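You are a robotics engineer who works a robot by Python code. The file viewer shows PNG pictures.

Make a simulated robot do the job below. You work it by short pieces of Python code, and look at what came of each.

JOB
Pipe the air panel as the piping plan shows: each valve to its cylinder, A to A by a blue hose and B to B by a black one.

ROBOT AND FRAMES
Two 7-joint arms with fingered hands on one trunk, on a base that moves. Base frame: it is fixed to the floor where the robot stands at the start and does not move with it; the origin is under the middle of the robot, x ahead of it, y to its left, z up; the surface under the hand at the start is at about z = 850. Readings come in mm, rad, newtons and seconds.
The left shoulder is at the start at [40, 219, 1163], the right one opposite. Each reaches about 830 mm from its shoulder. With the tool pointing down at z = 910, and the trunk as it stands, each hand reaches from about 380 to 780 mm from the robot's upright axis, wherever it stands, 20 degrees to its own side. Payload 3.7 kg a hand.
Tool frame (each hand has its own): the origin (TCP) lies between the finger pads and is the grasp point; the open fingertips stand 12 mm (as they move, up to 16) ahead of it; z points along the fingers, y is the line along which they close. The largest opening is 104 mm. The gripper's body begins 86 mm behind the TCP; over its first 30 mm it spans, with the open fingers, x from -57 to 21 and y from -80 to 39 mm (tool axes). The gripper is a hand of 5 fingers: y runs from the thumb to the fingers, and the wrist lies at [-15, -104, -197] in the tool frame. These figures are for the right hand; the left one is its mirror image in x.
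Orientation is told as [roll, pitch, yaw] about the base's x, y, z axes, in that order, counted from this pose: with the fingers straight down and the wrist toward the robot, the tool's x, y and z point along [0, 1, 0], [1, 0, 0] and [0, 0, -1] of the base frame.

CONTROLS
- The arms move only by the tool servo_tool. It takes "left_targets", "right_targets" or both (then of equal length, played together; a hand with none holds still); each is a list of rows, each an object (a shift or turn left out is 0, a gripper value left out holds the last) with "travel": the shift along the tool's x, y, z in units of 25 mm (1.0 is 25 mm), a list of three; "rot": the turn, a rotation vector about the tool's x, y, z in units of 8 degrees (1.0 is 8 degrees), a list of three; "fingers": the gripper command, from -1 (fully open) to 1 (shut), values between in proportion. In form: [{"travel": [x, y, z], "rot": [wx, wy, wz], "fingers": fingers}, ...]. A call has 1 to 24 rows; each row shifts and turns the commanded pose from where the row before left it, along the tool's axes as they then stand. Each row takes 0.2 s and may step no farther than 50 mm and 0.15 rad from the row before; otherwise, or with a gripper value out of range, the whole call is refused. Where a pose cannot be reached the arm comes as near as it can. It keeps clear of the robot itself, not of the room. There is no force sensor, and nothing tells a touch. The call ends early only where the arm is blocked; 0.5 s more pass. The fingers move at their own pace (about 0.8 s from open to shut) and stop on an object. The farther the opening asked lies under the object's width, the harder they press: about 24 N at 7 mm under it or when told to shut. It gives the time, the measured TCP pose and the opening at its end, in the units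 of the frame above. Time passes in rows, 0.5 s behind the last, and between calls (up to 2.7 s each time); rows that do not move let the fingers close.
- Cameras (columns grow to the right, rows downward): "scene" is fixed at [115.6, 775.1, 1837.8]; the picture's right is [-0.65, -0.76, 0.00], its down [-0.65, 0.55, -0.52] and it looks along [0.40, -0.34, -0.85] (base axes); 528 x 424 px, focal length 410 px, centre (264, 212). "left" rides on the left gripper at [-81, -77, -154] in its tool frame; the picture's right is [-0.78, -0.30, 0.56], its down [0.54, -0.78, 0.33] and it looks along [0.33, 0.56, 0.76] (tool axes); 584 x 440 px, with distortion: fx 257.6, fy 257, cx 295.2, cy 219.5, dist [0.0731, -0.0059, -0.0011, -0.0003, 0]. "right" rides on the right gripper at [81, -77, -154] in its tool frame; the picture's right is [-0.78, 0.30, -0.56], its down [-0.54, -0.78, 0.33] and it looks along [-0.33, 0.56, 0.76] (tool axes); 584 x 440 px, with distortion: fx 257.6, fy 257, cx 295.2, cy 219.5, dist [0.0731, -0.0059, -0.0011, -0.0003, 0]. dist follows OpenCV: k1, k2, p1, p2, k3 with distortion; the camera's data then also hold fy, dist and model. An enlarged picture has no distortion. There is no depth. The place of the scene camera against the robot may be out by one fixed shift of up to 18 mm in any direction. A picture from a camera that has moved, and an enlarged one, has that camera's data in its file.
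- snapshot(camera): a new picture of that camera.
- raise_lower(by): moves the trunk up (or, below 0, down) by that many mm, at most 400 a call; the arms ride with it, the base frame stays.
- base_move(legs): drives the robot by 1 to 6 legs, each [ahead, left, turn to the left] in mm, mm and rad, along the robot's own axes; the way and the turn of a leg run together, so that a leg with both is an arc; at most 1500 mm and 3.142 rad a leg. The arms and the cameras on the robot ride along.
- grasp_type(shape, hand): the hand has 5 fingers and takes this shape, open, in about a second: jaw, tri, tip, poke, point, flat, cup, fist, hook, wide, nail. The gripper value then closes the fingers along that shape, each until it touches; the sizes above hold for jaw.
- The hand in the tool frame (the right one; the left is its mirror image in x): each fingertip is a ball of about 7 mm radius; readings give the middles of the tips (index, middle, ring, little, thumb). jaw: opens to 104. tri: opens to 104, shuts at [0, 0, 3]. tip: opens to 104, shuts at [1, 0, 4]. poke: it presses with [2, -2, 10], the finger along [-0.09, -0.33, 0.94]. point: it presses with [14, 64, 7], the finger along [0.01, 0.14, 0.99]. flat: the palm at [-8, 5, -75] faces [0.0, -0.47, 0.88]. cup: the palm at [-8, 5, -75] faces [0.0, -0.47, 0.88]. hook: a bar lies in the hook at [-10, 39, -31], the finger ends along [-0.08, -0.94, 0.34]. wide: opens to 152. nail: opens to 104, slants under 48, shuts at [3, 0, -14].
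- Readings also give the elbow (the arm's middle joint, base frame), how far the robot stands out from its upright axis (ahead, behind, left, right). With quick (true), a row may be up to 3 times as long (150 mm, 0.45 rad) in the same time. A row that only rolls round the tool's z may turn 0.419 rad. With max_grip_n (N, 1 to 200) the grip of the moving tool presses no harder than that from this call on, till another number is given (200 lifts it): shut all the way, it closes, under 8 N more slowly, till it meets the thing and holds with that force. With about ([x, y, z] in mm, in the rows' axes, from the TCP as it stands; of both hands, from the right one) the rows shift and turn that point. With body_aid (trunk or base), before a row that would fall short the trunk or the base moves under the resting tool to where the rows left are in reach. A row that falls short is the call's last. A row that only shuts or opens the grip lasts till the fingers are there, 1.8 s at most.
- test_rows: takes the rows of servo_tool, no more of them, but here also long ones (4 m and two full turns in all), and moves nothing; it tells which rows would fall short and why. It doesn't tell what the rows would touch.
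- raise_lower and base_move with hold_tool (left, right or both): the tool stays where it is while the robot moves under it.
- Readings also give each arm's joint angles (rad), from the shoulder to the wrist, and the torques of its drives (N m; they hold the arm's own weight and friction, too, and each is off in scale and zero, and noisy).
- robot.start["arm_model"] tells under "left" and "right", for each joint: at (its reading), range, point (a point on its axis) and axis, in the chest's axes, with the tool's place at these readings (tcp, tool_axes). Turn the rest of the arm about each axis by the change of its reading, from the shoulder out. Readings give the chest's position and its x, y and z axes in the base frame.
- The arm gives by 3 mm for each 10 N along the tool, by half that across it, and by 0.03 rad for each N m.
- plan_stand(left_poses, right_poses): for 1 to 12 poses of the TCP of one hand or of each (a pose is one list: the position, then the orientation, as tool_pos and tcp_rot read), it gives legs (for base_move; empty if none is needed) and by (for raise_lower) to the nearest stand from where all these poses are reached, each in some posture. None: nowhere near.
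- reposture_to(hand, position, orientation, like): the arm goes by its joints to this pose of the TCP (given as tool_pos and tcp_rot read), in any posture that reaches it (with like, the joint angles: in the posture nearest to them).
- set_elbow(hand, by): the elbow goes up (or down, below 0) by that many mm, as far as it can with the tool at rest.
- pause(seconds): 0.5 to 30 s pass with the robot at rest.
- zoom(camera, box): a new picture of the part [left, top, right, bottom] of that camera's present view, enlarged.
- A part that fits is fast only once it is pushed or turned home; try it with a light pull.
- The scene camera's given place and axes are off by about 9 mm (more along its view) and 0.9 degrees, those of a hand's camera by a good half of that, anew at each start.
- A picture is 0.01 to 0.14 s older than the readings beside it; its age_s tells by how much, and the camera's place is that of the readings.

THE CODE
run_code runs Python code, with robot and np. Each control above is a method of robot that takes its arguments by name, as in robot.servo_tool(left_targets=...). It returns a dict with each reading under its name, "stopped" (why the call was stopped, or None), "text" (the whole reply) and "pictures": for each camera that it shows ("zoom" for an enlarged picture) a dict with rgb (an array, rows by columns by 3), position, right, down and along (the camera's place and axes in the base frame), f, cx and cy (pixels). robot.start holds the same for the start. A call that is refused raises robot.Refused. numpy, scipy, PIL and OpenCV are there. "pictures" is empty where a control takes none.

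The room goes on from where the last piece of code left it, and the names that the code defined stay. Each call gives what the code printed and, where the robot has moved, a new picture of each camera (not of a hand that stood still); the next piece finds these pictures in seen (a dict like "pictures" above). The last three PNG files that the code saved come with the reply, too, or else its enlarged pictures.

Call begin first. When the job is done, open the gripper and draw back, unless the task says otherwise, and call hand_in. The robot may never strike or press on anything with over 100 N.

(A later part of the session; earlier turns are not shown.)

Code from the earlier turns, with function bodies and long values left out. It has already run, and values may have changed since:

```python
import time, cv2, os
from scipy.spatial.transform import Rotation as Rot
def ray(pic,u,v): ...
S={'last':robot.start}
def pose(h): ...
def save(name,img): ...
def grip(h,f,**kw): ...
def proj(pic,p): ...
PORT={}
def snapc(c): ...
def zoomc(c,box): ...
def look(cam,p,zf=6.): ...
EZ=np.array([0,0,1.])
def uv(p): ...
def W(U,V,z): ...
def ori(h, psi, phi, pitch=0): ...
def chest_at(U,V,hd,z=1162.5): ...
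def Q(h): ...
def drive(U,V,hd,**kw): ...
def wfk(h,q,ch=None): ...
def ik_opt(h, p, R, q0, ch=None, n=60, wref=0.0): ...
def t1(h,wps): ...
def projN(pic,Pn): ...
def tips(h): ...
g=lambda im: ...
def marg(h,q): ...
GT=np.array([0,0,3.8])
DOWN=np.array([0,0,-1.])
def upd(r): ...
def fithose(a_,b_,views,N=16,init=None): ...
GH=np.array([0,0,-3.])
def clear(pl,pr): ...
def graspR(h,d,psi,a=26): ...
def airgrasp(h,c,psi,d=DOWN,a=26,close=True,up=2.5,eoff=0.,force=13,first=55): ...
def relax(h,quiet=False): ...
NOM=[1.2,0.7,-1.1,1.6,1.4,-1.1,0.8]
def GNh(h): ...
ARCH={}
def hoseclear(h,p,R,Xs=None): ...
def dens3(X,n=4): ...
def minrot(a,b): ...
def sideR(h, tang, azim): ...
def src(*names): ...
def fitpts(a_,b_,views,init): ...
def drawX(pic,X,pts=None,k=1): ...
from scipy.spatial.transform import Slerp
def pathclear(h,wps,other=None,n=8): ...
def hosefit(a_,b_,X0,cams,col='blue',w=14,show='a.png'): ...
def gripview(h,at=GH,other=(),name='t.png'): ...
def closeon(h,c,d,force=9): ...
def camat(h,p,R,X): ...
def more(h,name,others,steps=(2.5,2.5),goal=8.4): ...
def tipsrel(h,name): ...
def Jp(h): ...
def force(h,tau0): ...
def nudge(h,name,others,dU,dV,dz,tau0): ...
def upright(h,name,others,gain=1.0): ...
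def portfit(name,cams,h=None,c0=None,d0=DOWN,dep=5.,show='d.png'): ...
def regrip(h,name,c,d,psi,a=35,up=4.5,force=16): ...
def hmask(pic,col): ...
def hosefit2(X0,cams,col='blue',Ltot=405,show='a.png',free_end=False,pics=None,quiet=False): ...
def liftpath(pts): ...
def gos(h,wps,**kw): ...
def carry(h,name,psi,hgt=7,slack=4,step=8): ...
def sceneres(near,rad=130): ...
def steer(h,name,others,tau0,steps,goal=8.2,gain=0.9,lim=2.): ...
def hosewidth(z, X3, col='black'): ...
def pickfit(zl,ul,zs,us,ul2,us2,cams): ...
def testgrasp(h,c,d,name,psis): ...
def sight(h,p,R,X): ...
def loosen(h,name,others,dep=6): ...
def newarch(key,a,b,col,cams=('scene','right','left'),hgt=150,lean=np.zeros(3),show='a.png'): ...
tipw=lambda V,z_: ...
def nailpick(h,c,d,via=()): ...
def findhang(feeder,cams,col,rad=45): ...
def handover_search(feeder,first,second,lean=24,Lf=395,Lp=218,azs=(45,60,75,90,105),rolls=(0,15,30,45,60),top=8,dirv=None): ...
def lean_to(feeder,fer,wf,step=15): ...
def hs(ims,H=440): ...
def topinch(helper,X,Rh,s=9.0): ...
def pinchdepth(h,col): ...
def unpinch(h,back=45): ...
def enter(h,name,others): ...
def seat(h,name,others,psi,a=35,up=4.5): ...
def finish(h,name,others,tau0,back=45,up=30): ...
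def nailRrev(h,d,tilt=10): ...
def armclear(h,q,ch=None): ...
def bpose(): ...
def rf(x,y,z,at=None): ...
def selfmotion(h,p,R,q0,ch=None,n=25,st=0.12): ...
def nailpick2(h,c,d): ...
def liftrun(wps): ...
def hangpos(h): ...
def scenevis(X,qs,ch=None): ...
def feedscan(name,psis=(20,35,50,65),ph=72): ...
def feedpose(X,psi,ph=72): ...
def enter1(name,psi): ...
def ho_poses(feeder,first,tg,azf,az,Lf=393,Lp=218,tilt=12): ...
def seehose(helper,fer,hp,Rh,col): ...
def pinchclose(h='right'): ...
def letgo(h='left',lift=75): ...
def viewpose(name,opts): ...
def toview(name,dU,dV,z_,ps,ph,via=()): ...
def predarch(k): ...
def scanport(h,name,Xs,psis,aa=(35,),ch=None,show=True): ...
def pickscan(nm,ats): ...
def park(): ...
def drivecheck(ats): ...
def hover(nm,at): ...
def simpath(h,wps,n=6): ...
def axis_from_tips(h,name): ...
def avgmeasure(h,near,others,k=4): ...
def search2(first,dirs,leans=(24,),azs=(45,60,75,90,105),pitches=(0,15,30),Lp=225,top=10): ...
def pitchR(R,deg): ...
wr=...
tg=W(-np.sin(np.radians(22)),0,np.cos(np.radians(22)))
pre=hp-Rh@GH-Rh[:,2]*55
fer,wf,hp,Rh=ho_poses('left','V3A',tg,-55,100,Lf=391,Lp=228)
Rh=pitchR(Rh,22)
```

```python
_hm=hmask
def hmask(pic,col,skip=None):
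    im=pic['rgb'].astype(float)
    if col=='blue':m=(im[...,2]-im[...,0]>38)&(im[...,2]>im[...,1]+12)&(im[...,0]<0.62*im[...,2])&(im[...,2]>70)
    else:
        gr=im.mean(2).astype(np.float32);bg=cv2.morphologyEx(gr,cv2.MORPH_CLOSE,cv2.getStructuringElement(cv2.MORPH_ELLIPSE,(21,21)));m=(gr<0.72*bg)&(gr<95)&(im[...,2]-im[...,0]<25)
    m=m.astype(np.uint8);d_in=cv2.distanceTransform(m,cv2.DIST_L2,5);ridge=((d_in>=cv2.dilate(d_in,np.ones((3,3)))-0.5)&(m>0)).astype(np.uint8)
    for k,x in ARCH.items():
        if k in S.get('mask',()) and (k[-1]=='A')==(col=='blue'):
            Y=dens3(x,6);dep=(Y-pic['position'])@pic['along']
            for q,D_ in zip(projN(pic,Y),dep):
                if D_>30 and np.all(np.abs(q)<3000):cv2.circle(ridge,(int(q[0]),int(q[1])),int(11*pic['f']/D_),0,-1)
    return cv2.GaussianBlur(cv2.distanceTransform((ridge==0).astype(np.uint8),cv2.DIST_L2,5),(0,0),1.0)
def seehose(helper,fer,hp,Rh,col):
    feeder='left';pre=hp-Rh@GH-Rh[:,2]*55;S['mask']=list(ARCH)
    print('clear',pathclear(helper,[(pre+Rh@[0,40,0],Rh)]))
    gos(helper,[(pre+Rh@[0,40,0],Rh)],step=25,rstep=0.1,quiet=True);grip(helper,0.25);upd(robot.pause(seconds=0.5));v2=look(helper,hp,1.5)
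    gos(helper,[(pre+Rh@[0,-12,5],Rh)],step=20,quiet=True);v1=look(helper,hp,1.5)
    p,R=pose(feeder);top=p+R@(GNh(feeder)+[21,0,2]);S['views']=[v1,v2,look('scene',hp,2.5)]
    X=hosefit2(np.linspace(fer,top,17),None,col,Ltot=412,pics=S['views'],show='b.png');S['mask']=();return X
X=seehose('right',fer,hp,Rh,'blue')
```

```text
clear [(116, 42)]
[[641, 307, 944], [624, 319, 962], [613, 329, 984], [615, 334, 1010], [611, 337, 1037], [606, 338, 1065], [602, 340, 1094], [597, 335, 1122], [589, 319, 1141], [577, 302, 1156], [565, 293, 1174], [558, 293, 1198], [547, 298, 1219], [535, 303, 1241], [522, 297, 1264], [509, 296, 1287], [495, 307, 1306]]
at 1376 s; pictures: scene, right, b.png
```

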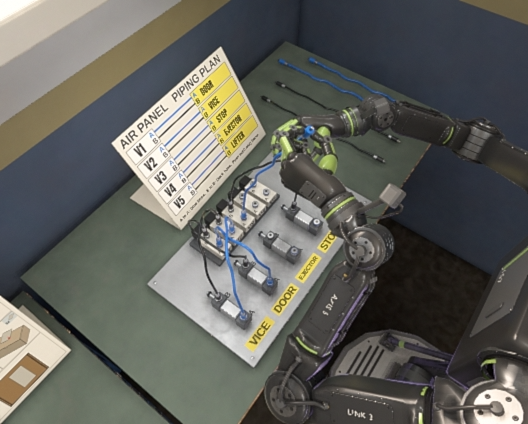

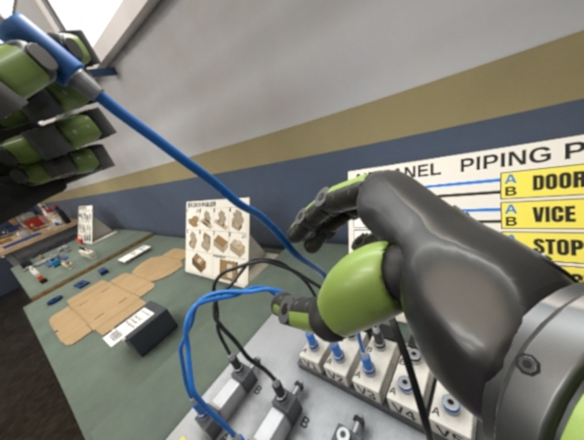

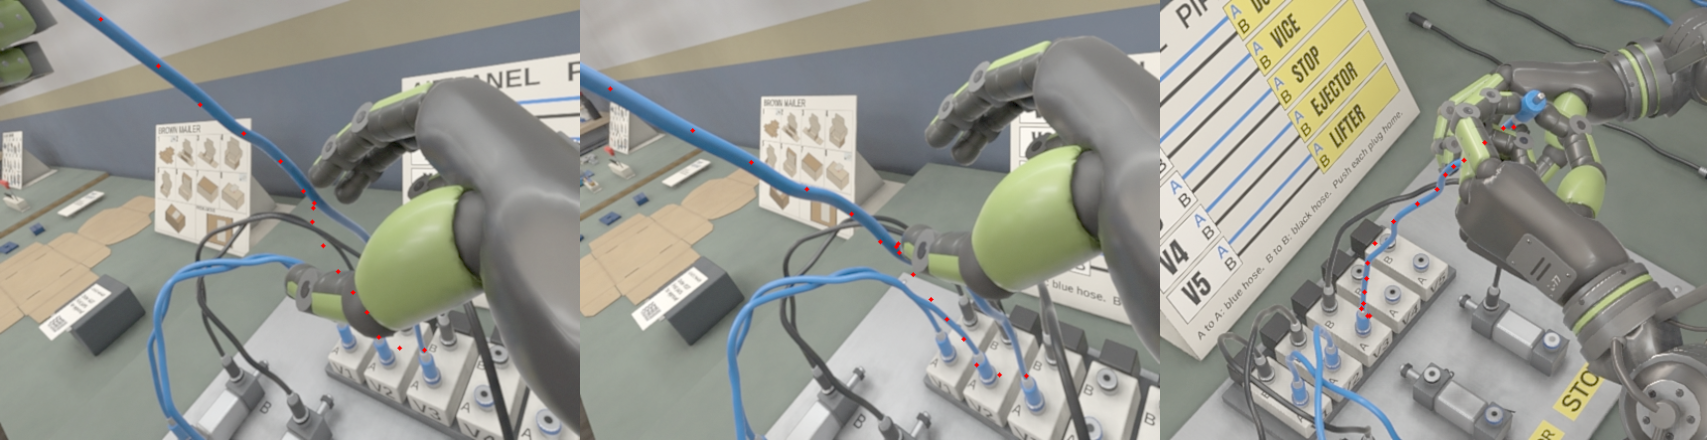

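```python
v1,v2,vs=S['views']
def P_(pts,off,pic):k=pic['rgb'].shape[0]/440;return np.array([((u-off)*k,v*k) for u,v in pts])
views=[(v1,P_([(95,15),(160,67),(205,105),(245,135),(280,160),(305,188),(330,215),(362,238)],0,v1)),(v1,P_([(415,322),(428,358)],0,v1)),
(v2,P_([(600,80),(690,128),(750,162),(805,188),(850,210),(880,235),(900,255)],580,v2)),(v2,P_([(975,295),(1005,330),(1025,375)],580,v2)),
(vs,P_([(1365,305),(1366,270),(1372,253),(1392,235),(1395,218),(1420,200),(1440,185),(1445,170),(1455,160)],1160,vs))]
X=fithose(X[0],X[-1],views);print(np.array([uv(x) for x in X]).round().astype(int).tolist());save('b.png',hs([drawX(z,X) for z in (v1,v2,vs)]))
```

```text
[[641, 307, 944], [638, 304, 968], [636, 304, 993], [634, 305, 1018], [627, 303, 1042], [617, 299, 1065], [608, 297, 1088], [602, 298, 1112], [589, 298, 1134], [575, 295, 1155], [565, 291, 1178], [557, 293, 1201], [546, 297, 1223], [533, 298, 1244], [522, 299, 1266], [510, 301, 1288], [495, 307, 1306]]
at 1376 s; pictures: b.png
```

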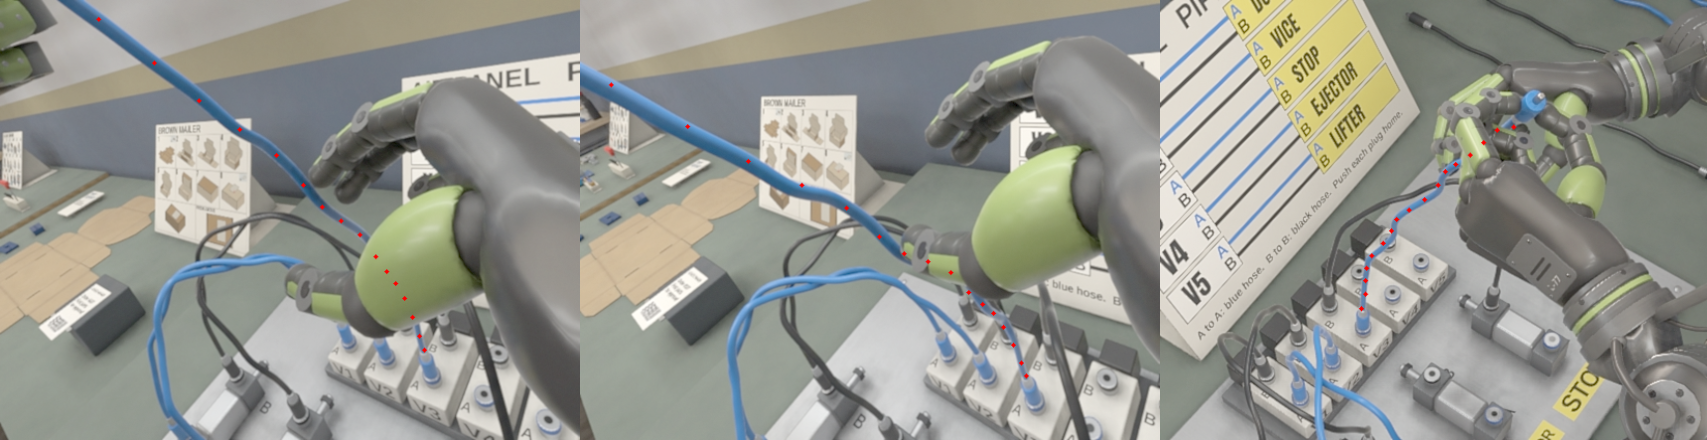

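```python
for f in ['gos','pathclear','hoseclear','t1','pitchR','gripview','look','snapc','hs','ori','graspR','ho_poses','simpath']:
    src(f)
print(GH,GT)
print([uv(x).round() for x in X])
print(uv(pose('right')[0]),uv(pose('left')[0]))
s=9.3;i=int(s);hp=X[i]+(X[i+1]-X[i])*(s-i);tl=X[int(round(s))+1]-X[int(round(s))-1];tl/=np.linalg.norm(tl)
Rh2=minrot(Rh[:,0],(tl+Rh[:,0])/2)@Rh
for R_ in (Rh,Rh2):
    print(np.round(R_,2),pathclear('right',[(hp-R_@GH,R_)]))
```

```text
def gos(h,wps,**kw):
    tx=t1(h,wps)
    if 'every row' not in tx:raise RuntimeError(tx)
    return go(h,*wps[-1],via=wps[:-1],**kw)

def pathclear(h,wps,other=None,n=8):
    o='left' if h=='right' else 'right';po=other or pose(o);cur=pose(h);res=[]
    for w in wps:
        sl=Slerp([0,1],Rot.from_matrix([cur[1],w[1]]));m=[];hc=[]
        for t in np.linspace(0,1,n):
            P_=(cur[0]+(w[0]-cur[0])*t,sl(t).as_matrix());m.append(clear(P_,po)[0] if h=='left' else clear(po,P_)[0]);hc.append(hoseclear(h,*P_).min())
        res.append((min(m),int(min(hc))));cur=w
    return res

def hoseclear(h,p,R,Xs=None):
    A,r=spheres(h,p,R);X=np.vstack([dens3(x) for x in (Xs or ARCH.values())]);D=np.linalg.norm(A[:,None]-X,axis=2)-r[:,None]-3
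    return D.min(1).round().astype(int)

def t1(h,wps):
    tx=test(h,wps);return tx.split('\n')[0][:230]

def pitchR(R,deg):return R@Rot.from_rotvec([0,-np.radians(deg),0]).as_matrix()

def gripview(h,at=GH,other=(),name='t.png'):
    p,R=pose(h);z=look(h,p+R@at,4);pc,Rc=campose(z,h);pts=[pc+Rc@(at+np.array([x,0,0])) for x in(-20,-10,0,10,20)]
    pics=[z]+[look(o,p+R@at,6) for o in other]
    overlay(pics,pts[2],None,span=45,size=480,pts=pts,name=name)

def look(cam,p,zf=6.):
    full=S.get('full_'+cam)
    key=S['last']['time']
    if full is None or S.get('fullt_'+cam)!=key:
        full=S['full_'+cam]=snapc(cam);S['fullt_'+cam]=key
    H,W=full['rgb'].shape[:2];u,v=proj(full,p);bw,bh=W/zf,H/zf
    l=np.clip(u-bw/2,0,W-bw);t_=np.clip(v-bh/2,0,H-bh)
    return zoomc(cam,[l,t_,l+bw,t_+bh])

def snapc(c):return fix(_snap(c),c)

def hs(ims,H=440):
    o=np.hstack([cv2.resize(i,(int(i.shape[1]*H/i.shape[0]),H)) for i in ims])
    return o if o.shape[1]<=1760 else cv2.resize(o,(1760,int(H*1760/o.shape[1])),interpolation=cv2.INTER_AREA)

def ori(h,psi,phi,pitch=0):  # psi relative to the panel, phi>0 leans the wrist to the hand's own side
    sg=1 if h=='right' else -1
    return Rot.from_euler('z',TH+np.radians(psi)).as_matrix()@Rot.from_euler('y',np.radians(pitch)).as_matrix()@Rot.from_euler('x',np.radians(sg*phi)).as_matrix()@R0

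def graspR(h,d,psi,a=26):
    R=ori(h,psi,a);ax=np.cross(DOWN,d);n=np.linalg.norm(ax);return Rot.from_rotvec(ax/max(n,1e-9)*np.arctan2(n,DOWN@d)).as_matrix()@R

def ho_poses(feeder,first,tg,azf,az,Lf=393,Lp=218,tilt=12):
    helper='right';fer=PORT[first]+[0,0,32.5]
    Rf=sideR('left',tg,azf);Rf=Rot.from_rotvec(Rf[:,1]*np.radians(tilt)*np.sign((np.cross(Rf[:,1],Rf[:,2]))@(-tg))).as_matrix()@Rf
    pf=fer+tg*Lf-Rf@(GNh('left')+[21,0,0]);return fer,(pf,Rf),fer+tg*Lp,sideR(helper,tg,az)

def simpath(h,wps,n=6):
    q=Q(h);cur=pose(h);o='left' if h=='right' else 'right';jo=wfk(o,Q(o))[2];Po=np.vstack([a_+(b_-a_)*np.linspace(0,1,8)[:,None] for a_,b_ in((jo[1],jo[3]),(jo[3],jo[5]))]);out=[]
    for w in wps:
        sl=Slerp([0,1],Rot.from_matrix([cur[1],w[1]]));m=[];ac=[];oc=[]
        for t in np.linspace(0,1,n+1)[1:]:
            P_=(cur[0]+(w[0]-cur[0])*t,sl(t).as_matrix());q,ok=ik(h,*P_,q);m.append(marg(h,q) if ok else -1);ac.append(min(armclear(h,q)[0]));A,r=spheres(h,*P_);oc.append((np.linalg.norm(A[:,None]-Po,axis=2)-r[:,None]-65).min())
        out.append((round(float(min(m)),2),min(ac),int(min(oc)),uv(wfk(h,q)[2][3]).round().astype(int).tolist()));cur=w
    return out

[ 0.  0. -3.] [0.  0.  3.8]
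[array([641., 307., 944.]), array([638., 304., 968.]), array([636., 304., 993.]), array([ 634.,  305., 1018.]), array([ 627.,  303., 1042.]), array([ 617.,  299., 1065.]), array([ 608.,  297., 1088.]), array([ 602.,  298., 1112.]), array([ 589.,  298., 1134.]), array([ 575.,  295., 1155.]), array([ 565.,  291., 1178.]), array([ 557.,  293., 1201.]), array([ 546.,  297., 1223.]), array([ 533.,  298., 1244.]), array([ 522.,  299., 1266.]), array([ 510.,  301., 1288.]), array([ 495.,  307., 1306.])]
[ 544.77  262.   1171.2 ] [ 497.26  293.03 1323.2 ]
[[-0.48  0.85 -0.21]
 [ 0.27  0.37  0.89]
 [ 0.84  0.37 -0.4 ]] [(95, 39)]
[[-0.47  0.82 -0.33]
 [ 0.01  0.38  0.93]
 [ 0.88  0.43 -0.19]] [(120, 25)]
at 1376 s; pictures: none, as the robot has not moved
```

```python
Rh2=topinch('right',X,Rh,9.3)
pinchdepth('right','blue')
```

```text
[ 571.95  293.63 1162.04] [(120, 25)]
right at [ 487.2  421.  1159.9] err [ 0.35 -0.27  1.56] [ 0.42 -0.07 -0.17] w 37.0
[(np.float64(6.05), array([-8. ,  1. , -3.6])), (np.float64(6.21), array([-0.2,  1.4, -3.9])), (np.float64(6.12), array([ 7.4,  2.4, -4.6]))]
at 1378 s; pictures: scene, right, t.png
```

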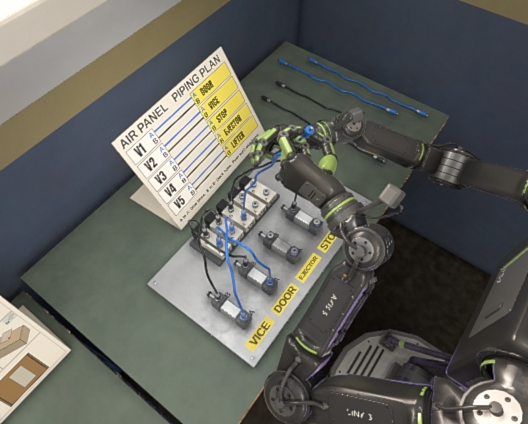

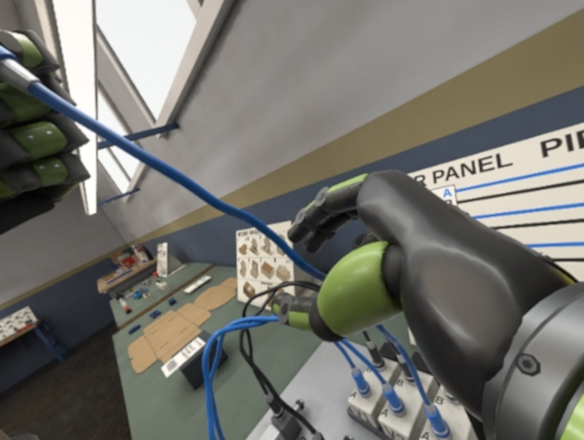

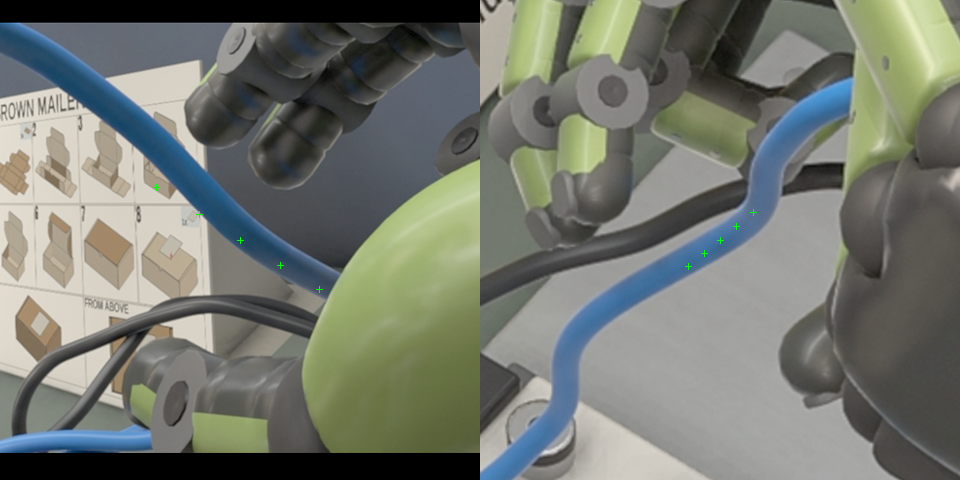

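```python
pinchclose()
```

```text
0.2 [[10.8, 2.8, 4.5], [-7.1, 1.8, 4.3], [-25.6, -6.3, -63.7], [-36.1, -8.2, -68.9], [-0.4, -3.8, 4.0]]
at 1381 s; pictures: scene, right, t.png
```

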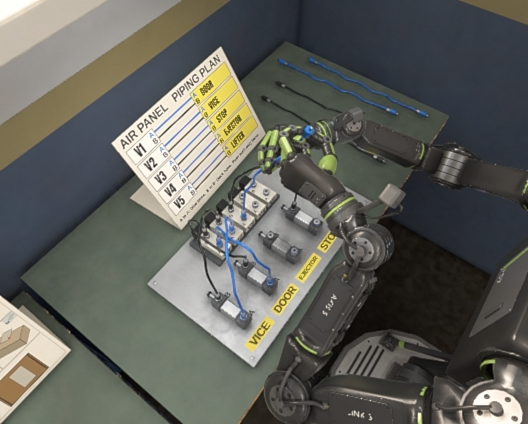

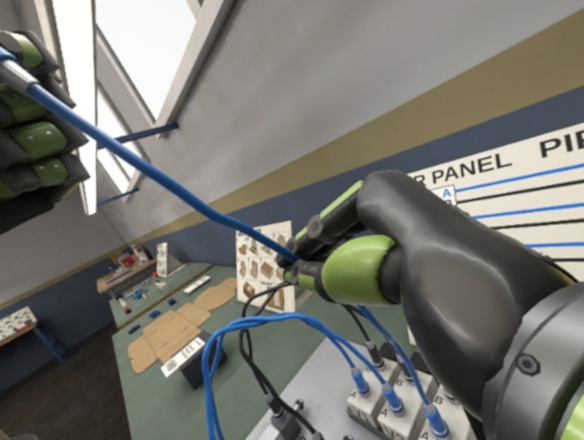

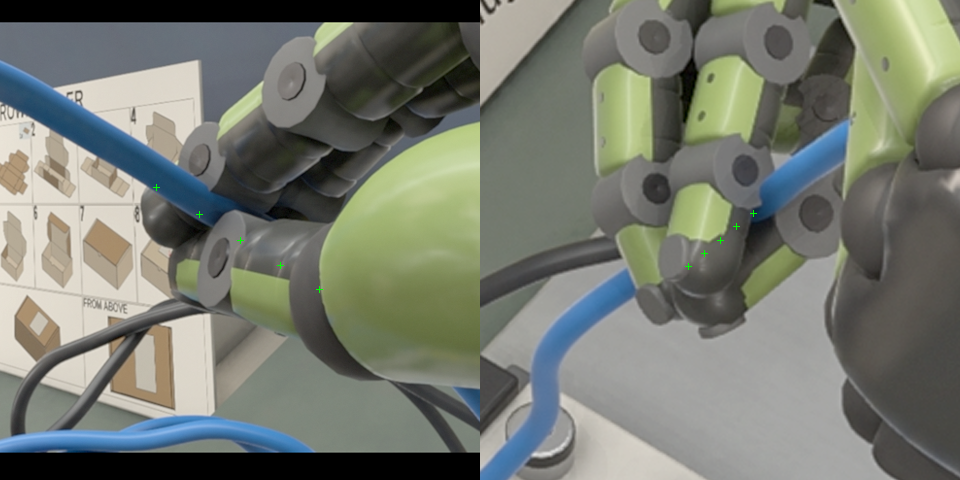

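```python
a1=letgo()
save('t.png',hs([a1,g(snapc('left')['rgb']),g(snapc('right')['rgb'])]))
print(uv(pose('left')[0]))
```

```text
left at [ 391.2  391.7 1392.8] err [-0.18 -0.4   1.34] [0. 0. 0.] w 29.1
[ 471.29  290.57 1392.5 ]
at 1389 s; pictures: scene, left, t.png
```

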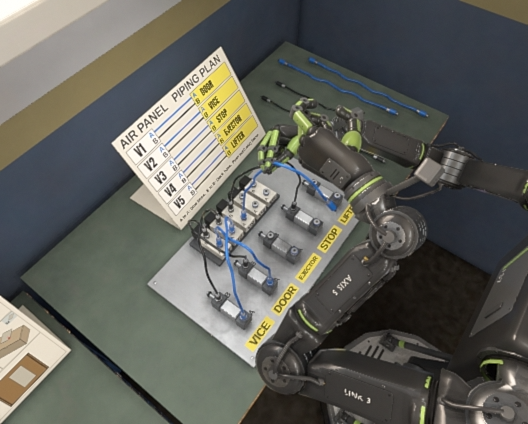

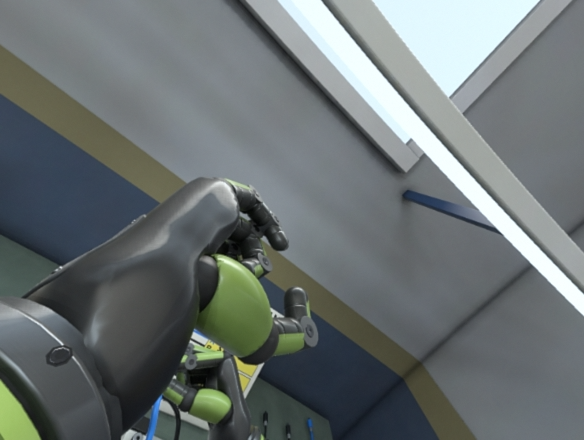

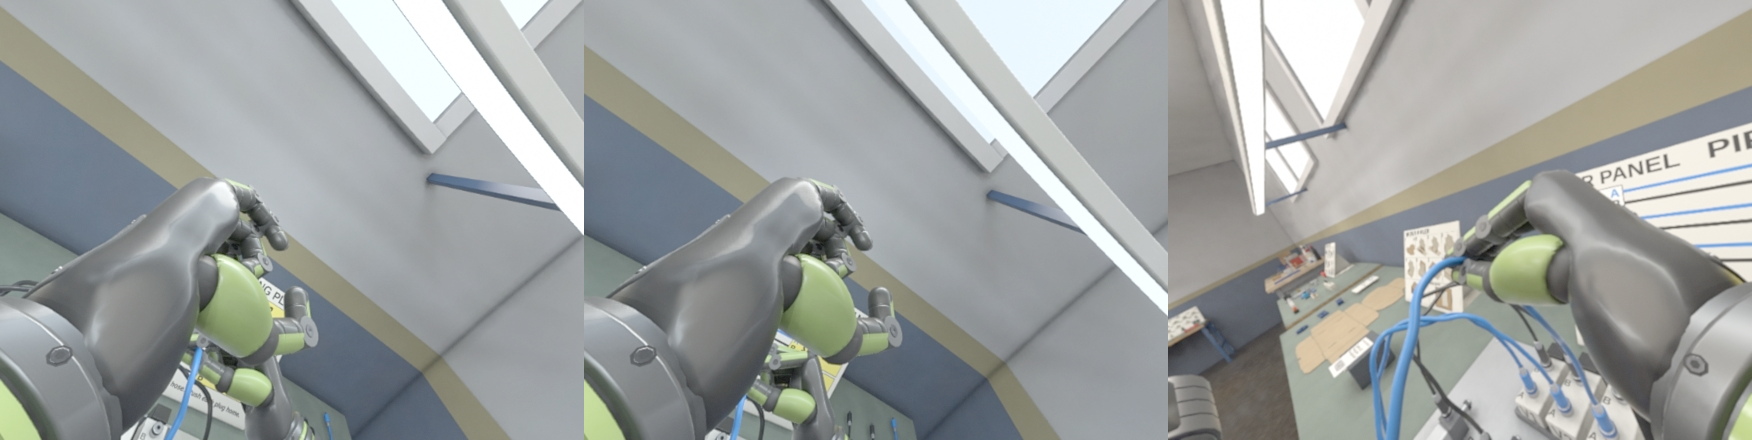

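```python
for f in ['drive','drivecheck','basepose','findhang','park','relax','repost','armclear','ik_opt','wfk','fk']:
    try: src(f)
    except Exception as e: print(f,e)
zs=zoomc('scene',[250,130,370,226]);save('t.png',g(zs['rgb']))
print(Q('left').round(2),Q('right').round(2))
```

```text
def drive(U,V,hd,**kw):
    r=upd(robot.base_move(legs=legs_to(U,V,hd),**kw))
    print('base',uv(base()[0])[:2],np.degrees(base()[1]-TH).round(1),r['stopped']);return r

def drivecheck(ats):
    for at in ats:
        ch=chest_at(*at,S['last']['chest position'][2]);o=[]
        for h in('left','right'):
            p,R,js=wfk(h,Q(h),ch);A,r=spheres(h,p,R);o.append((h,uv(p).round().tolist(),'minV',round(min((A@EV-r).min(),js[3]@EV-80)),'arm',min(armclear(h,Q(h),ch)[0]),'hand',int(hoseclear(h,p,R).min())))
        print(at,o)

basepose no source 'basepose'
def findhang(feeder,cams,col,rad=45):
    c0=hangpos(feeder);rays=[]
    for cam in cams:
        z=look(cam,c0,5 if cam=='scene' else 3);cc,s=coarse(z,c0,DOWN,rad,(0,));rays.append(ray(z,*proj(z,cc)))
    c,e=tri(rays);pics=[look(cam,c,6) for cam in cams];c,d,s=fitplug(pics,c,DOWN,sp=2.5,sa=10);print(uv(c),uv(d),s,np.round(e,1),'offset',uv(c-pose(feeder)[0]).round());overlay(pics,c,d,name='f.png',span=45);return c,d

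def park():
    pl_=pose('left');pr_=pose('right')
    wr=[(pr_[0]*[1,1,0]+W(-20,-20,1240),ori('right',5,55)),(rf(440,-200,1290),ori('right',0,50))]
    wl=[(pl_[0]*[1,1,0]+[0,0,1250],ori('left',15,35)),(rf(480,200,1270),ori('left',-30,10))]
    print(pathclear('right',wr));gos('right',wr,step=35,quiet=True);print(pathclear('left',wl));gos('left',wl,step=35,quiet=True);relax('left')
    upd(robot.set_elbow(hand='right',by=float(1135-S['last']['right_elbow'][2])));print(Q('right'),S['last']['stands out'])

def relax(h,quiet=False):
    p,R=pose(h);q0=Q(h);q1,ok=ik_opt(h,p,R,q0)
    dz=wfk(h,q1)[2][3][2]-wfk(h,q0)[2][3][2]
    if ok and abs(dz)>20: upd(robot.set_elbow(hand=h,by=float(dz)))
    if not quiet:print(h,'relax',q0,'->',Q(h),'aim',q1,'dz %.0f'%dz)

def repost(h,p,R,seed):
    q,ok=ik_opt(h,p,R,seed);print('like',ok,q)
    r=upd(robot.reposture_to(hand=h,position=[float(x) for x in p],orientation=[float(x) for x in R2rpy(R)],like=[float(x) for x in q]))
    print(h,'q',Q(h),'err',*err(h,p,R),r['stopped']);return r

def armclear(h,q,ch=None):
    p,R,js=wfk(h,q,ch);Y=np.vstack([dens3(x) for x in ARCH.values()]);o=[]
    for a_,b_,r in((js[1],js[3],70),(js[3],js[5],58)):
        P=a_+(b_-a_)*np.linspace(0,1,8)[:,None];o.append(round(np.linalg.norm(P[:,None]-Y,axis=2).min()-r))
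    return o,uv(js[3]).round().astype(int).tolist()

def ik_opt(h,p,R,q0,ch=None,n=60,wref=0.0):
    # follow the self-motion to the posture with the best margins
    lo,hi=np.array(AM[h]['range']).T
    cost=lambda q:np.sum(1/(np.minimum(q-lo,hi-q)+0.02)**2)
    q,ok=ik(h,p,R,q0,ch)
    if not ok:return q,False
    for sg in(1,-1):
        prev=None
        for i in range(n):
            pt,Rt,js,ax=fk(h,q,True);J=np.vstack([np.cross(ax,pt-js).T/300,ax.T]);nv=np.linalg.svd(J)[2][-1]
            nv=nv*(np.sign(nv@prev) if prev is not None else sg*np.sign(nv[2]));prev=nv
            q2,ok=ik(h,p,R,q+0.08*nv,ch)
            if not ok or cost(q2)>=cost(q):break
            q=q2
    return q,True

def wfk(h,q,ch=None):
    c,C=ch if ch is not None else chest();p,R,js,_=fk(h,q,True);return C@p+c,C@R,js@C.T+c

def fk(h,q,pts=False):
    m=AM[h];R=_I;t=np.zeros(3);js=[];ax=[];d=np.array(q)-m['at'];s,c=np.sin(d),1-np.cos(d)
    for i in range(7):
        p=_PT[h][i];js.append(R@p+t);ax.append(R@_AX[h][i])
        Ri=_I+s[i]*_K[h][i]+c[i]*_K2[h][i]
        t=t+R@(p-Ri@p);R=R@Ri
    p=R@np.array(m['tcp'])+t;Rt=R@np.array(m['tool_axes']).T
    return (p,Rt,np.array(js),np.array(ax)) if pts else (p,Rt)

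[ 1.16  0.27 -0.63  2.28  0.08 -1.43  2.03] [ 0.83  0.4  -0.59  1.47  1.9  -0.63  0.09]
at 1389 s; pictures: t.png
```

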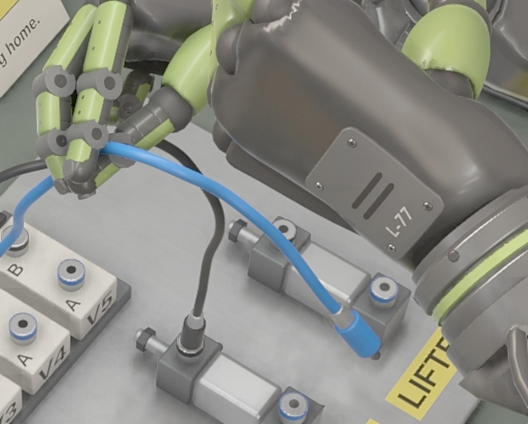

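```python
o_,r_=ray(zs,358,335)
for z_ in (1040,1070,1100,1130):
    P=o_+r_*((z_-o_[2])/r_[2]);print(z_,uv(P).round(),np.linalg.norm(P-pose('right')[0]).round())
zr=snapc('right');print([proj(zr,o_+r_*((z_-o_[2])/r_[2])) for z_ in (1040,1070,1100,1130)])
cz=S['last']['chest position'][2];print(cz)
cg=o_+r_*((1090-o_[2])/r_[2])
for at in [(-11,286,0),(-15,240,0),(-15,200,0),(5,225,0),(-15,240,-10)]:
    ch=chest_at(*at,cz);o=[]
    qr,ok=ik_opt('right',*pose('right'),Q('right'),ch);o.append(('R',ok,round(marg('right',qr),2),uv(wfk('right',qr,ch)[2][3]).round().tolist()))
    for psi in (30,45):
        Rg=graspR('left',DOWN,psi,44);Ri=graspR('left',DOWN,psi,34)
        for P_,R_ in((cg-Rg@GT,Rg),(PORT['stopA']+[0,0,15]-Ri@GT,Ri)):
            q,ok=ik_opt('left',P_,R_,np.array(NOM)*(1 if False else 1),ch);o.append((psi,ok,round(marg('left',q),2),armclear('left',q,ch)))
    print(at);[print('   ',x) for x in o]
print(NOM)
```

```text
1040 [ 443.  224. 1040.] 191.0
1070 [ 436.  243. 1070.] 172.0
1100 [ 430.  262. 1100.] 159.0
1130 [ 423.  281. 1130.] 153.0
[array([341.36, 925.26]), array([239.68, 798.05]), array([153.95, 687.29]), array([ 79.79, 594.69])]
1228.0
(-11, 286, 0)
    ('R', True, np.float64(0.78), [261.0, -41.0, 1041.0])
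    (30, True, np.float64(0.24), ([205, 192], [322, 621, 1211]))
    (30, True, np.float64(0.48), ([150, 123], [272, 543, 1030]))
    (45, True, np.float64(0.13), ([185, 187], [338, 568, 1235]))
    (45, True, np.float64(0.28), ([121, 115], [305, 510, 1074]))
(-15, 240, 0)
    ('R', True, np.float64(0.71), [272.0, -66.0, 1050.0])
    (30, True, np.float64(0.16), ([221, 202], [292, 625, 1197]))
    (30, True, np.float64(0.52), ([167, 131], [251, 536, 1022]))
    (45, True, np.float64(0.16), ([197, 195], [319, 574, 1227]))
    (45, True, np.float64(0.35), ([222, 178], [184, 448, 955]))
(-15, 200, 0)
    ('R', True, np.float64(0.66), [284.0, -88.0, 1059.0])
    (30, True, np.float64(0.1), ([241, 211], [260, 625, 1187]))
    (30, True, np.float64(0.55), ([184, 140], [231, 529, 1016]))
    (45, True, np.float64(0.12), ([211, 205], [297, 578, 1220]))
    (45, True, np.float64(0.39), ([246, 178], [161, 426, 942]))
(5, 225, 0)
    ('R', True, np.float64(0.76), [290.0, -93.0, 1054.0])
    (30, True, np.float64(0.07), ([212, 197], [302, 623, 1196]))
    (30, True, np.float64(0.48), ([161, 130], [253, 534, 1009]))
    (45, True, np.float64(0.11), ([186, 187], [335, 570, 1229]))
    (45, True, np.float64(0.36), ([242, 178], [165, 425, 936]))
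(-15, 240, -10)
    ('R', True, np.float64(0.5), [254.0, -49.0, 1074.0])
    (30, False, np.float64(0.05), ([160, 166], [319, 603, 1129]))
    (30, True, np.float64(0.45), ([189, 143], [221, 506, 961]))
    (45, True, np.float64(0.07), ([172, 177], [357, 562, 1238]))
    (45, True, np.float64(0.24), ([95, 94], [340, 509, 1091]))
[1.2, 0.7, -1.1, 1.6, 1.4, -1.1, 0.8]
at 1389 s; pictures: none, as the robot has not moved
```

```python
upd(robot.grasp_type(shape='tri',hand='left'));grip('left',0.25)
cg=W(433,255,1085);psi=30
Rg=graspR('left',DOWN,psi,44);e=Rg@np.array([-np.cos(np.radians(44)),0,np.sin(np.radians(44))])
pL,RL=pose('left');Rm=Slerp([0,1],Rot.from_matrix([RL,Rg]))(0.5).as_matrix()
wps=[(W(450,350,1340),Rm),(W(420,350,1230),Rg),(cg-e*70-Rg@GT+[0,0,10],Rg)]
print([uv(w[0]).round() for w in wps]);print(t1('left',wps));print(pathclear('left',wps));print(simpath('left',wps))
```

```text
[array([ 450.,  350., 1340.]), array([ 420.,  350., 1230.]), array([ 397.,  318., 1098.])]
every row is in reach
[(179, 224), (140, 153), (123, 101)]
[(0.17, 148, 247, [320, 622, 1154]), (0.05, 178, 214, [309, 659, 1191]), (-1.0, 186, 182, [286, 638, 1089])]
at 1392 s; pictures: scene, left
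```

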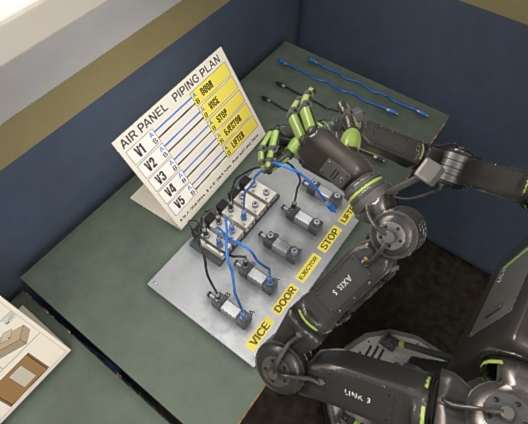

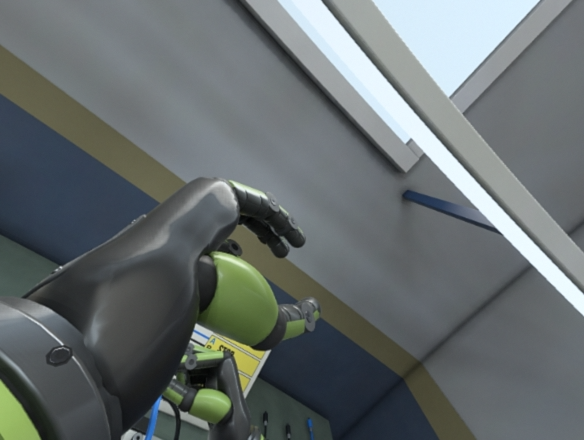

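```python
gos('left',wps,step=25)
print(Q('left').round(2),uv(np.array(S['last']['left_elbow'])).round())
zl=look('left',cg,3);zs=look('scene',cg,6);save('t.png',hs([g(zl['rgb']),g(zs['rgb'])]))
```

```text
left at [ 314.6  401.3 1098.4] err [-2.21 -0.26 -0.67] [ 0.08 -0.16  0.06] w 38.9
[ 1.26  0.6  -1.27  2.51  0.52 -1.79  2.4 ] [ 293.  666. 1154.]
at 1395 s; pictures: scene, left, t.png
```

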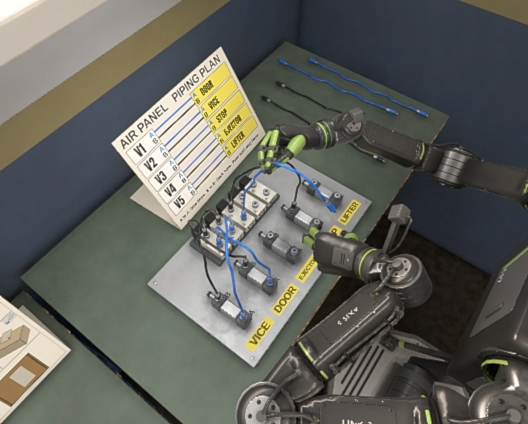

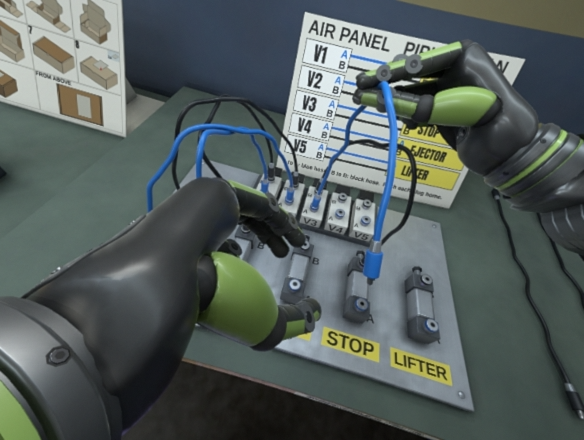

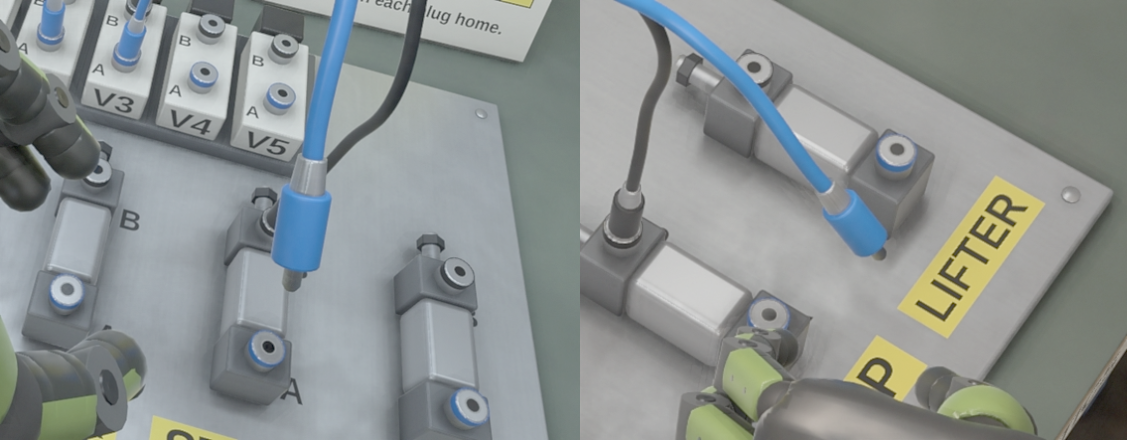

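```python
c,d=pickfit(zl,(301,230),zs,(856,229),(313,160),(828,190),['left','scene'])
testgrasp('left',c,d,'stopA',(20,30,40))
```

```text
[ 433.49  252.81 1079.61] [1.1 1.1] [-0.53 -0.18 -0.83]
[ 434.71  252.6  1081.08] [-0.63 -0.16 -0.76] [0.5, 0.42]
20 every row is in reach [(101, 61), (65, 61), (62, 44)] [np.float64(0.56), np.float64(0.64)]
30 every row is in reach [(106, 81), (69, 81), (57, 49)] [np.float64(0.56), np.float64(0.47)]
40 every row is in reach [(108, 97), (73, 97), (43, 54)] [np.float64(0.42), np.float64(0.34)]
at 1395 s; pictures: scene, f.png
```

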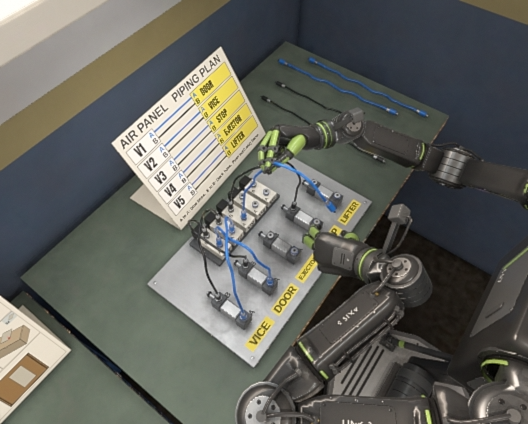

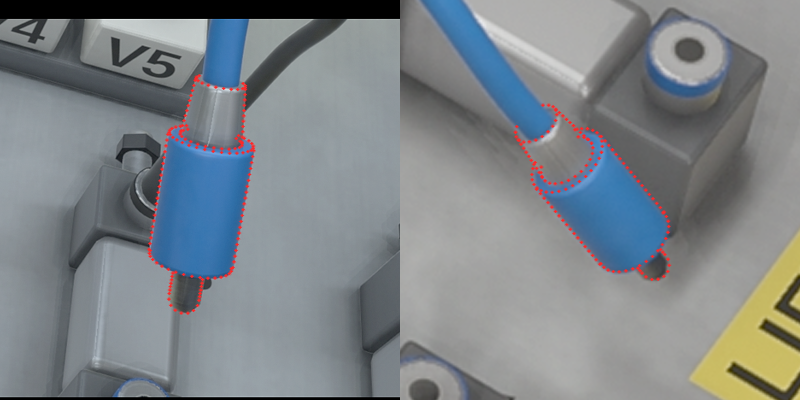

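```python
psi=30
r=airgrasp('left',c,psi,d,a=44,eoff=0.3,up=2,force=9,first=50);print(r)
```

```text
08, -0.06],
        [-0.06, -0.08, -0.06],
        [-0.06, -0.07, -0.05],
        ...,
        [ 0.1 ,  0.01,  0.11],
        [ 0.1 ,  0.01,  0.11],
        [ 0.1 ,  0.01,  0.11]],

       [[ 0.  ,  0.  ,  0.  ],
        [ 0.  ,  0.  ,  0.  ],
        [ 0.  ,  0.  ,  0.  ],
        ...,
        [ 0.  ,  0.  ,  0.  ],
        [ 0.  ,  0.  ,  0.  ],
        [ 0.  ,  0.  ,  0.  ]]], shape=(443, 584, 3))), ('g', np.float64(3.17)): (array([[[ 0.  ,  0.  ,  0.  ],
        [-1.25, -1.2 , -1.15],
        [-2.41, -2.35, -2.29],
        ...,
        [ 0.12,  0.19,  0.25],
        [ 0.08,  0.12,  0.15],
        [ 0.  ,  0.  ,  0.  ]],

       [[ 0.  ,  0.  ,  0.  ],
        [-1.25, -1.21, -1.17],
        [-2.43, -2.36, -2.31],
        ...,
        [ 0.13,  0.2 ,  0.26],
        [ 0.08,  0.12,  0.15],
        [ 0.  ,  0.  ,  0.  ]],

       [[ 0.  ,  0.  ,  0.  ],
        [-1.27, -1.23, -1.2 ],
        [-2.47, -2.4 , -2.39],
        ...,
        [ 0.14,  0.21,  0.27],
        [ 0.09,  0.13,  0.16],
        [ 0.  ,  0.  ,  0.  ]],

       ...,

       [[ 0.  ,  0.  ,  0.  ],
        [-0.09, -0.11, -0.05],
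        [-0.17, -0.21, -0.09],
        ...,
        [-0.24, -0.08,  0.1 ],
        [-0.12, -0.03,  0.05],
        [ 0.  ,  0.  ,  0.  ]],

       [[ 0.  ,  0.  ,  0.  ],
        [-0.09, -0.11, -0.05],
        [-0.17, -0.21, -0.08],
        ...,
        [-0.23, -0.1 ,  0.08],
        [-0.12, -0.04,  0.03],
        [ 0.  ,  0.  ,  0.  ]],

       [[ 0.  ,  0.  ,  0.  ],
        [-0.09, -0.11, -0.05],
        [-0.17, -0.21, -0.08],
        ...,
        [-0.23, -0.1 ,  0.08],
        [-0.12, -0.05,  0.03],
        [ 0.  ,  0.  ,  0.  ]]], shape=(443, 584, 3)), array([[[ 0.  ,  0.  ,  0.  ],
        [ 0.  ,  0.  ,  0.  ],
        [ 0.  ,  0.  ,  0.  ],
        ...,
        [ 0.  ,  0.  ,  0.  ],
        [ 0.  ,  0.  ,  0.  ],
        [ 0.  ,  0.  ,  0.  ]],

       [[-0.67, -0.75, -0.53],
        [-0.68, -0.75, -0.54],
        [-0.7 , -0.77, -0.58],
        ...,
        [-0.11, -0.18, -0.21],
        [-0.1 , -0.17, -0.2 ],
        [-0.1 , -0.17, -0.2 ]],

       [[-1.27, -1.38, -0.98],
        [-1.29, -1.4 , -1.01],
        [-1.33, -1.44, -1.08],
        ...,
        [-0.2 , -0.33, -0.38],
        [-0.18, -0.32, -0.37],
        [-0.18, -0.31, -0.37]],

       ...,

       [[-0.12, -0.12, -0.12],
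        [-0.11, -0.12, -0.12],
        [-0.11, -0.12, -0.11],
        ...,
        [ 0.28,  0.02,  0.24],
        [ 0.29,  0.  ,  0.22],
        [ 0.29, -0.  ,  0.21]],

       [[-0.06, -0.06, -0.06],
        [-0.06, -0.06, -0.06],
        [-0.06, -0.06, -0.06],
        ...,
        [ 0.16,  0.01,  0.13],
        [ 0.17,  0.  ,  0.12],
        [ 0.17, -0.  ,  0.11]],

       [[ 0.  ,  0.  ,  0.  ],
        [ 0.  ,  0.  ,  0.  ],
        [ 0.  ,  0.  ,  0.  ],
        ...,
        [ 0.  ,  0.  ,  0.  ],
        [ 0.  ,  0.  ,  0.  ],
        [ 0.  ,  0.  ,  0.  ]]], shape=(443, 584, 3))), ('g', np.float64(2.38)): (array([[[ 0.  ,  0.  ,  0.  ],
        [-1.21, -1.1 , -0.94],
        [-2.21, -2.05, -1.8 ],
        ...,
        [ 0.18,  0.32,  0.35],
        [ 0.12,  0.21,  0.22],
        [ 0.  ,  0.  ,  0.  ]],

       [[ 0.  ,  0.  ,  0.  ],
        [-1.21, -1.09, -0.94],
        [-2.21, -2.04, -1.81],
        ...,
        [ 0.19,  0.33,  0.36],
        [ 0.12,  0.21,  0.23],
        [ 0.  ,  0.  ,  0.  ]],

       [[ 0.  ,  0.  ,  0.  ],
        [-1.21, -1.07, -0.96],
        [-2.21, -2.01, -1.83],
        ...,
        [ 0.22,  0.36,  0.39],
        [ 0.14,  0.23,  0.24],
        [ 0.  ,  0.  ,  0.  ]],

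       ...,

       [[ 0.  ,  0.  ,  0.  ],
        [-0.11, -0.13, -0.07],
        [-0.18, -0.23, -0.11],
        ...,
        [-0.25, -0.04, -0.03],
        [-0.14, -0.03, -0.03],
        [ 0.  ,  0.  ,  0.  ]],

       [[ 0.  ,  0.  ,  0.  ],
        [-0.1 , -0.13, -0.07],
        [-0.17, -0.23, -0.11],
        ...,
        [-0.23, -0.1 , -0.07],
        [-0.13, -0.06, -0.06],
        [ 0.  ,  0.  ,  0.  ]],

       [[ 0.  ,  0.  ,  0.  ],
        [-0.1 , -0.13, -0.07],
        [-0.17, -0.23, -0.1 ],
        ...,
        [-0.22, -0.12, -0.09],
        [-0.13, -0.07, -0.06],
        [ 0.  ,  0.  ,  0.  ]]], shape=(443, 584, 3)), array([[[ 0.  ,  0.  ,  0.  ],
        [ 0.  ,  0.  ,  0.  ],
        [ 0.  ,  0.  ,  0.  ],
        ...,
        [ 0.  ,  0.  ,  0.  ],
        [ 0.  ,  0.  ,  0.  ],
        [ 0.  ,  0.  ,  0.  ]],

       [[-0.65, -0.9 , -0.64],
        [-0.65, -0.9 , -0.65],
        [-0.65, -0.88, -0.66],
        ...,
        [-0.11, -0.19, -0.24],
        [-0.1 , -0.17, -0.22],
        [-0.09, -0.17, -0.21]],

       [[-1.21, -1.56, -1.07],
        [-1.21, -1.55, -1.08],
        [-1.2 , -1.52, -1.1 ],
        ...,
        [-0.2 , -0.33, -0.42],
        [-0.17, -0.3 , -0.39],
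        [-0.16, -0.29, -0.38]],

       ...,

       [[-0.12, -0.04, -0.09],
        [-0.12, -0.04, -0.09],
        [-0.11, -0.05, -0.08],
        ...,
        [ 0.42, -0.03,  0.23],
        [ 0.44, -0.08,  0.18],
        [ 0.44, -0.1 ,  0.16]],

       [[-0.07, -0.01, -0.04],
        [-0.07, -0.01, -0.04],
        [-0.06, -0.01, -0.03],
        ...,
        [ 0.25, -0.03,  0.12],
        [ 0.27, -0.06,  0.1 ],
        [ 0.27, -0.08,  0.09]],

       [[ 0.  ,  0.  ,  0.  ],
        [ 0.  ,  0.  ,  0.  ],
        [ 0.  ,  0.  ,  0.  ],
        ...,
        [ 0.  ,  0.  ,  0.  ],
        [ 0.  ,  0.  ,  0.  ],
        [ 0.  ,  0.  ,  0.  ]]], shape=(443, 584, 3))), ('g', np.float64(1.59)): (array([[[ 0.  ,  0.  ,  0.  ],
        [-1.18, -1.02, -0.72],
        [-1.94, -1.72, -1.3 ],
        ...,
        [ 0.23,  0.41,  0.43],
        [ 0.21,  0.33,  0.35],
        [ 0.  ,  0.  ,  0.  ]],

       [[ 0.  ,  0.  ,  0.  ],
        [-1.21, -1.02, -0.75],
        [-1.98, -1.73, -1.33],
        ...,
        [ 0.23,  0.42,  0.44],
        [ 0.22,  0.33,  0.35],
        [ 0.  ,  0.  ,  0.  ]],

       [[ 0.  ,  0.  ,  0.  ],
        [-1.28, -1.02, -0.83],
        [-2.06, -1.72, -1.4 ],
        ...,
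        [ 0.26,  0.46,  0.47],
        [ 0.23,  0.35,  0.37],
        [ 0.  ,  0.  ,  0.  ]],

       ...,

       [[ 0.  ,  0.  ,  0.  ],
        [-0.15, -0.18, -0.13],
        [-0.21, -0.26, -0.16],
        ...,
        [-0.31, -0.13, -0.15],
        [-0.17, -0.15, -0.09],
        [ 0.  ,  0.  ,  0.  ]],

       [[ 0.  ,  0.  ,  0.  ],
        [-0.12, -0.17, -0.14],
        [-0.16, -0.24, -0.16],
        ...,
        [-0.21, -0.21, -0.17],
        [-0.1 , -0.18, -0.09],
        [ 0.  ,  0.  ,  0.  ]],

       [[ 0.  ,  0.  ,  0.  ],
        [-0.1 , -0.16, -0.14],
        [-0.14, -0.23, -0.16],
        ...,
        [-0.16, -0.25, -0.18],
        [-0.07, -0.2 , -0.09],
        [ 0.  ,  0.  ,  0.  ]]], shape=(443, 584, 3)), array([[[ 0.  ,  0.  ,  0.  ],
        [ 0.  ,  0.  ,  0.  ],
        [ 0.  ,  0.  ,  0.  ],
        ...,
        [ 0.  ,  0.  ,  0.  ],
        [ 0.  ,  0.  ,  0.  ],
        [ 0.  ,  0.  ,  0.  ]],

       [[-0.49, -1.13, -0.83],
        [-0.52, -1.13, -0.86],
        [-0.6 , -1.13, -0.92],
        ...,
        [-0.11, -0.19, -0.22],
        [-0.1 , -0.17, -0.21],
        [-0.1 , -0.17, -0.21]],

       [[-0.92, -1.68, -1.18],
        [-0.96, -1.67, -1.23],
        [-1.03, -1.66, -1.33],
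        ...,
        [-0.18, -0.31, -0.39],
        [-0.15, -0.26, -0.35],
        [-0.14, -0.25, -0.34]],

       ...,

       [[-0.17,  0.01,  0.01],
        [-0.16,  0.02,  0.01],
        [-0.11,  0.03, -0.  ],
        ...,
        [ 0.51, -0.19,  0.13],
        [ 0.61, -0.26,  0.12],
        [ 0.65, -0.27,  0.12]],

       [[-0.13,  0.  ,  0.03],
        [-0.11,  0.01,  0.03],
        [-0.08,  0.03,  0.03],
        ...,
        [ 0.3 , -0.17,  0.04],
        [ 0.38, -0.22,  0.03],
        [ 0.41, -0.24,  0.03]],

       [[ 0.  ,  0.  ,  0.  ],
        [ 0.  ,  0.  ,  0.  ],
        [ 0.  ,  0.  ,  0.  ],
        ...,
        [ 0.  ,  0.  ,  0.  ],
        [ 0.  ,  0.  ,  0.  ],
        [ 0.  ,  0.  ,  0.  ]]], shape=(443, 584, 3)))}, array([ 362.22,  344.2 , 1080.63]), array([-0.55, -0.42, -0.72]))
at 1403 s; pictures: scene, left, o.png, ih_left.png
```

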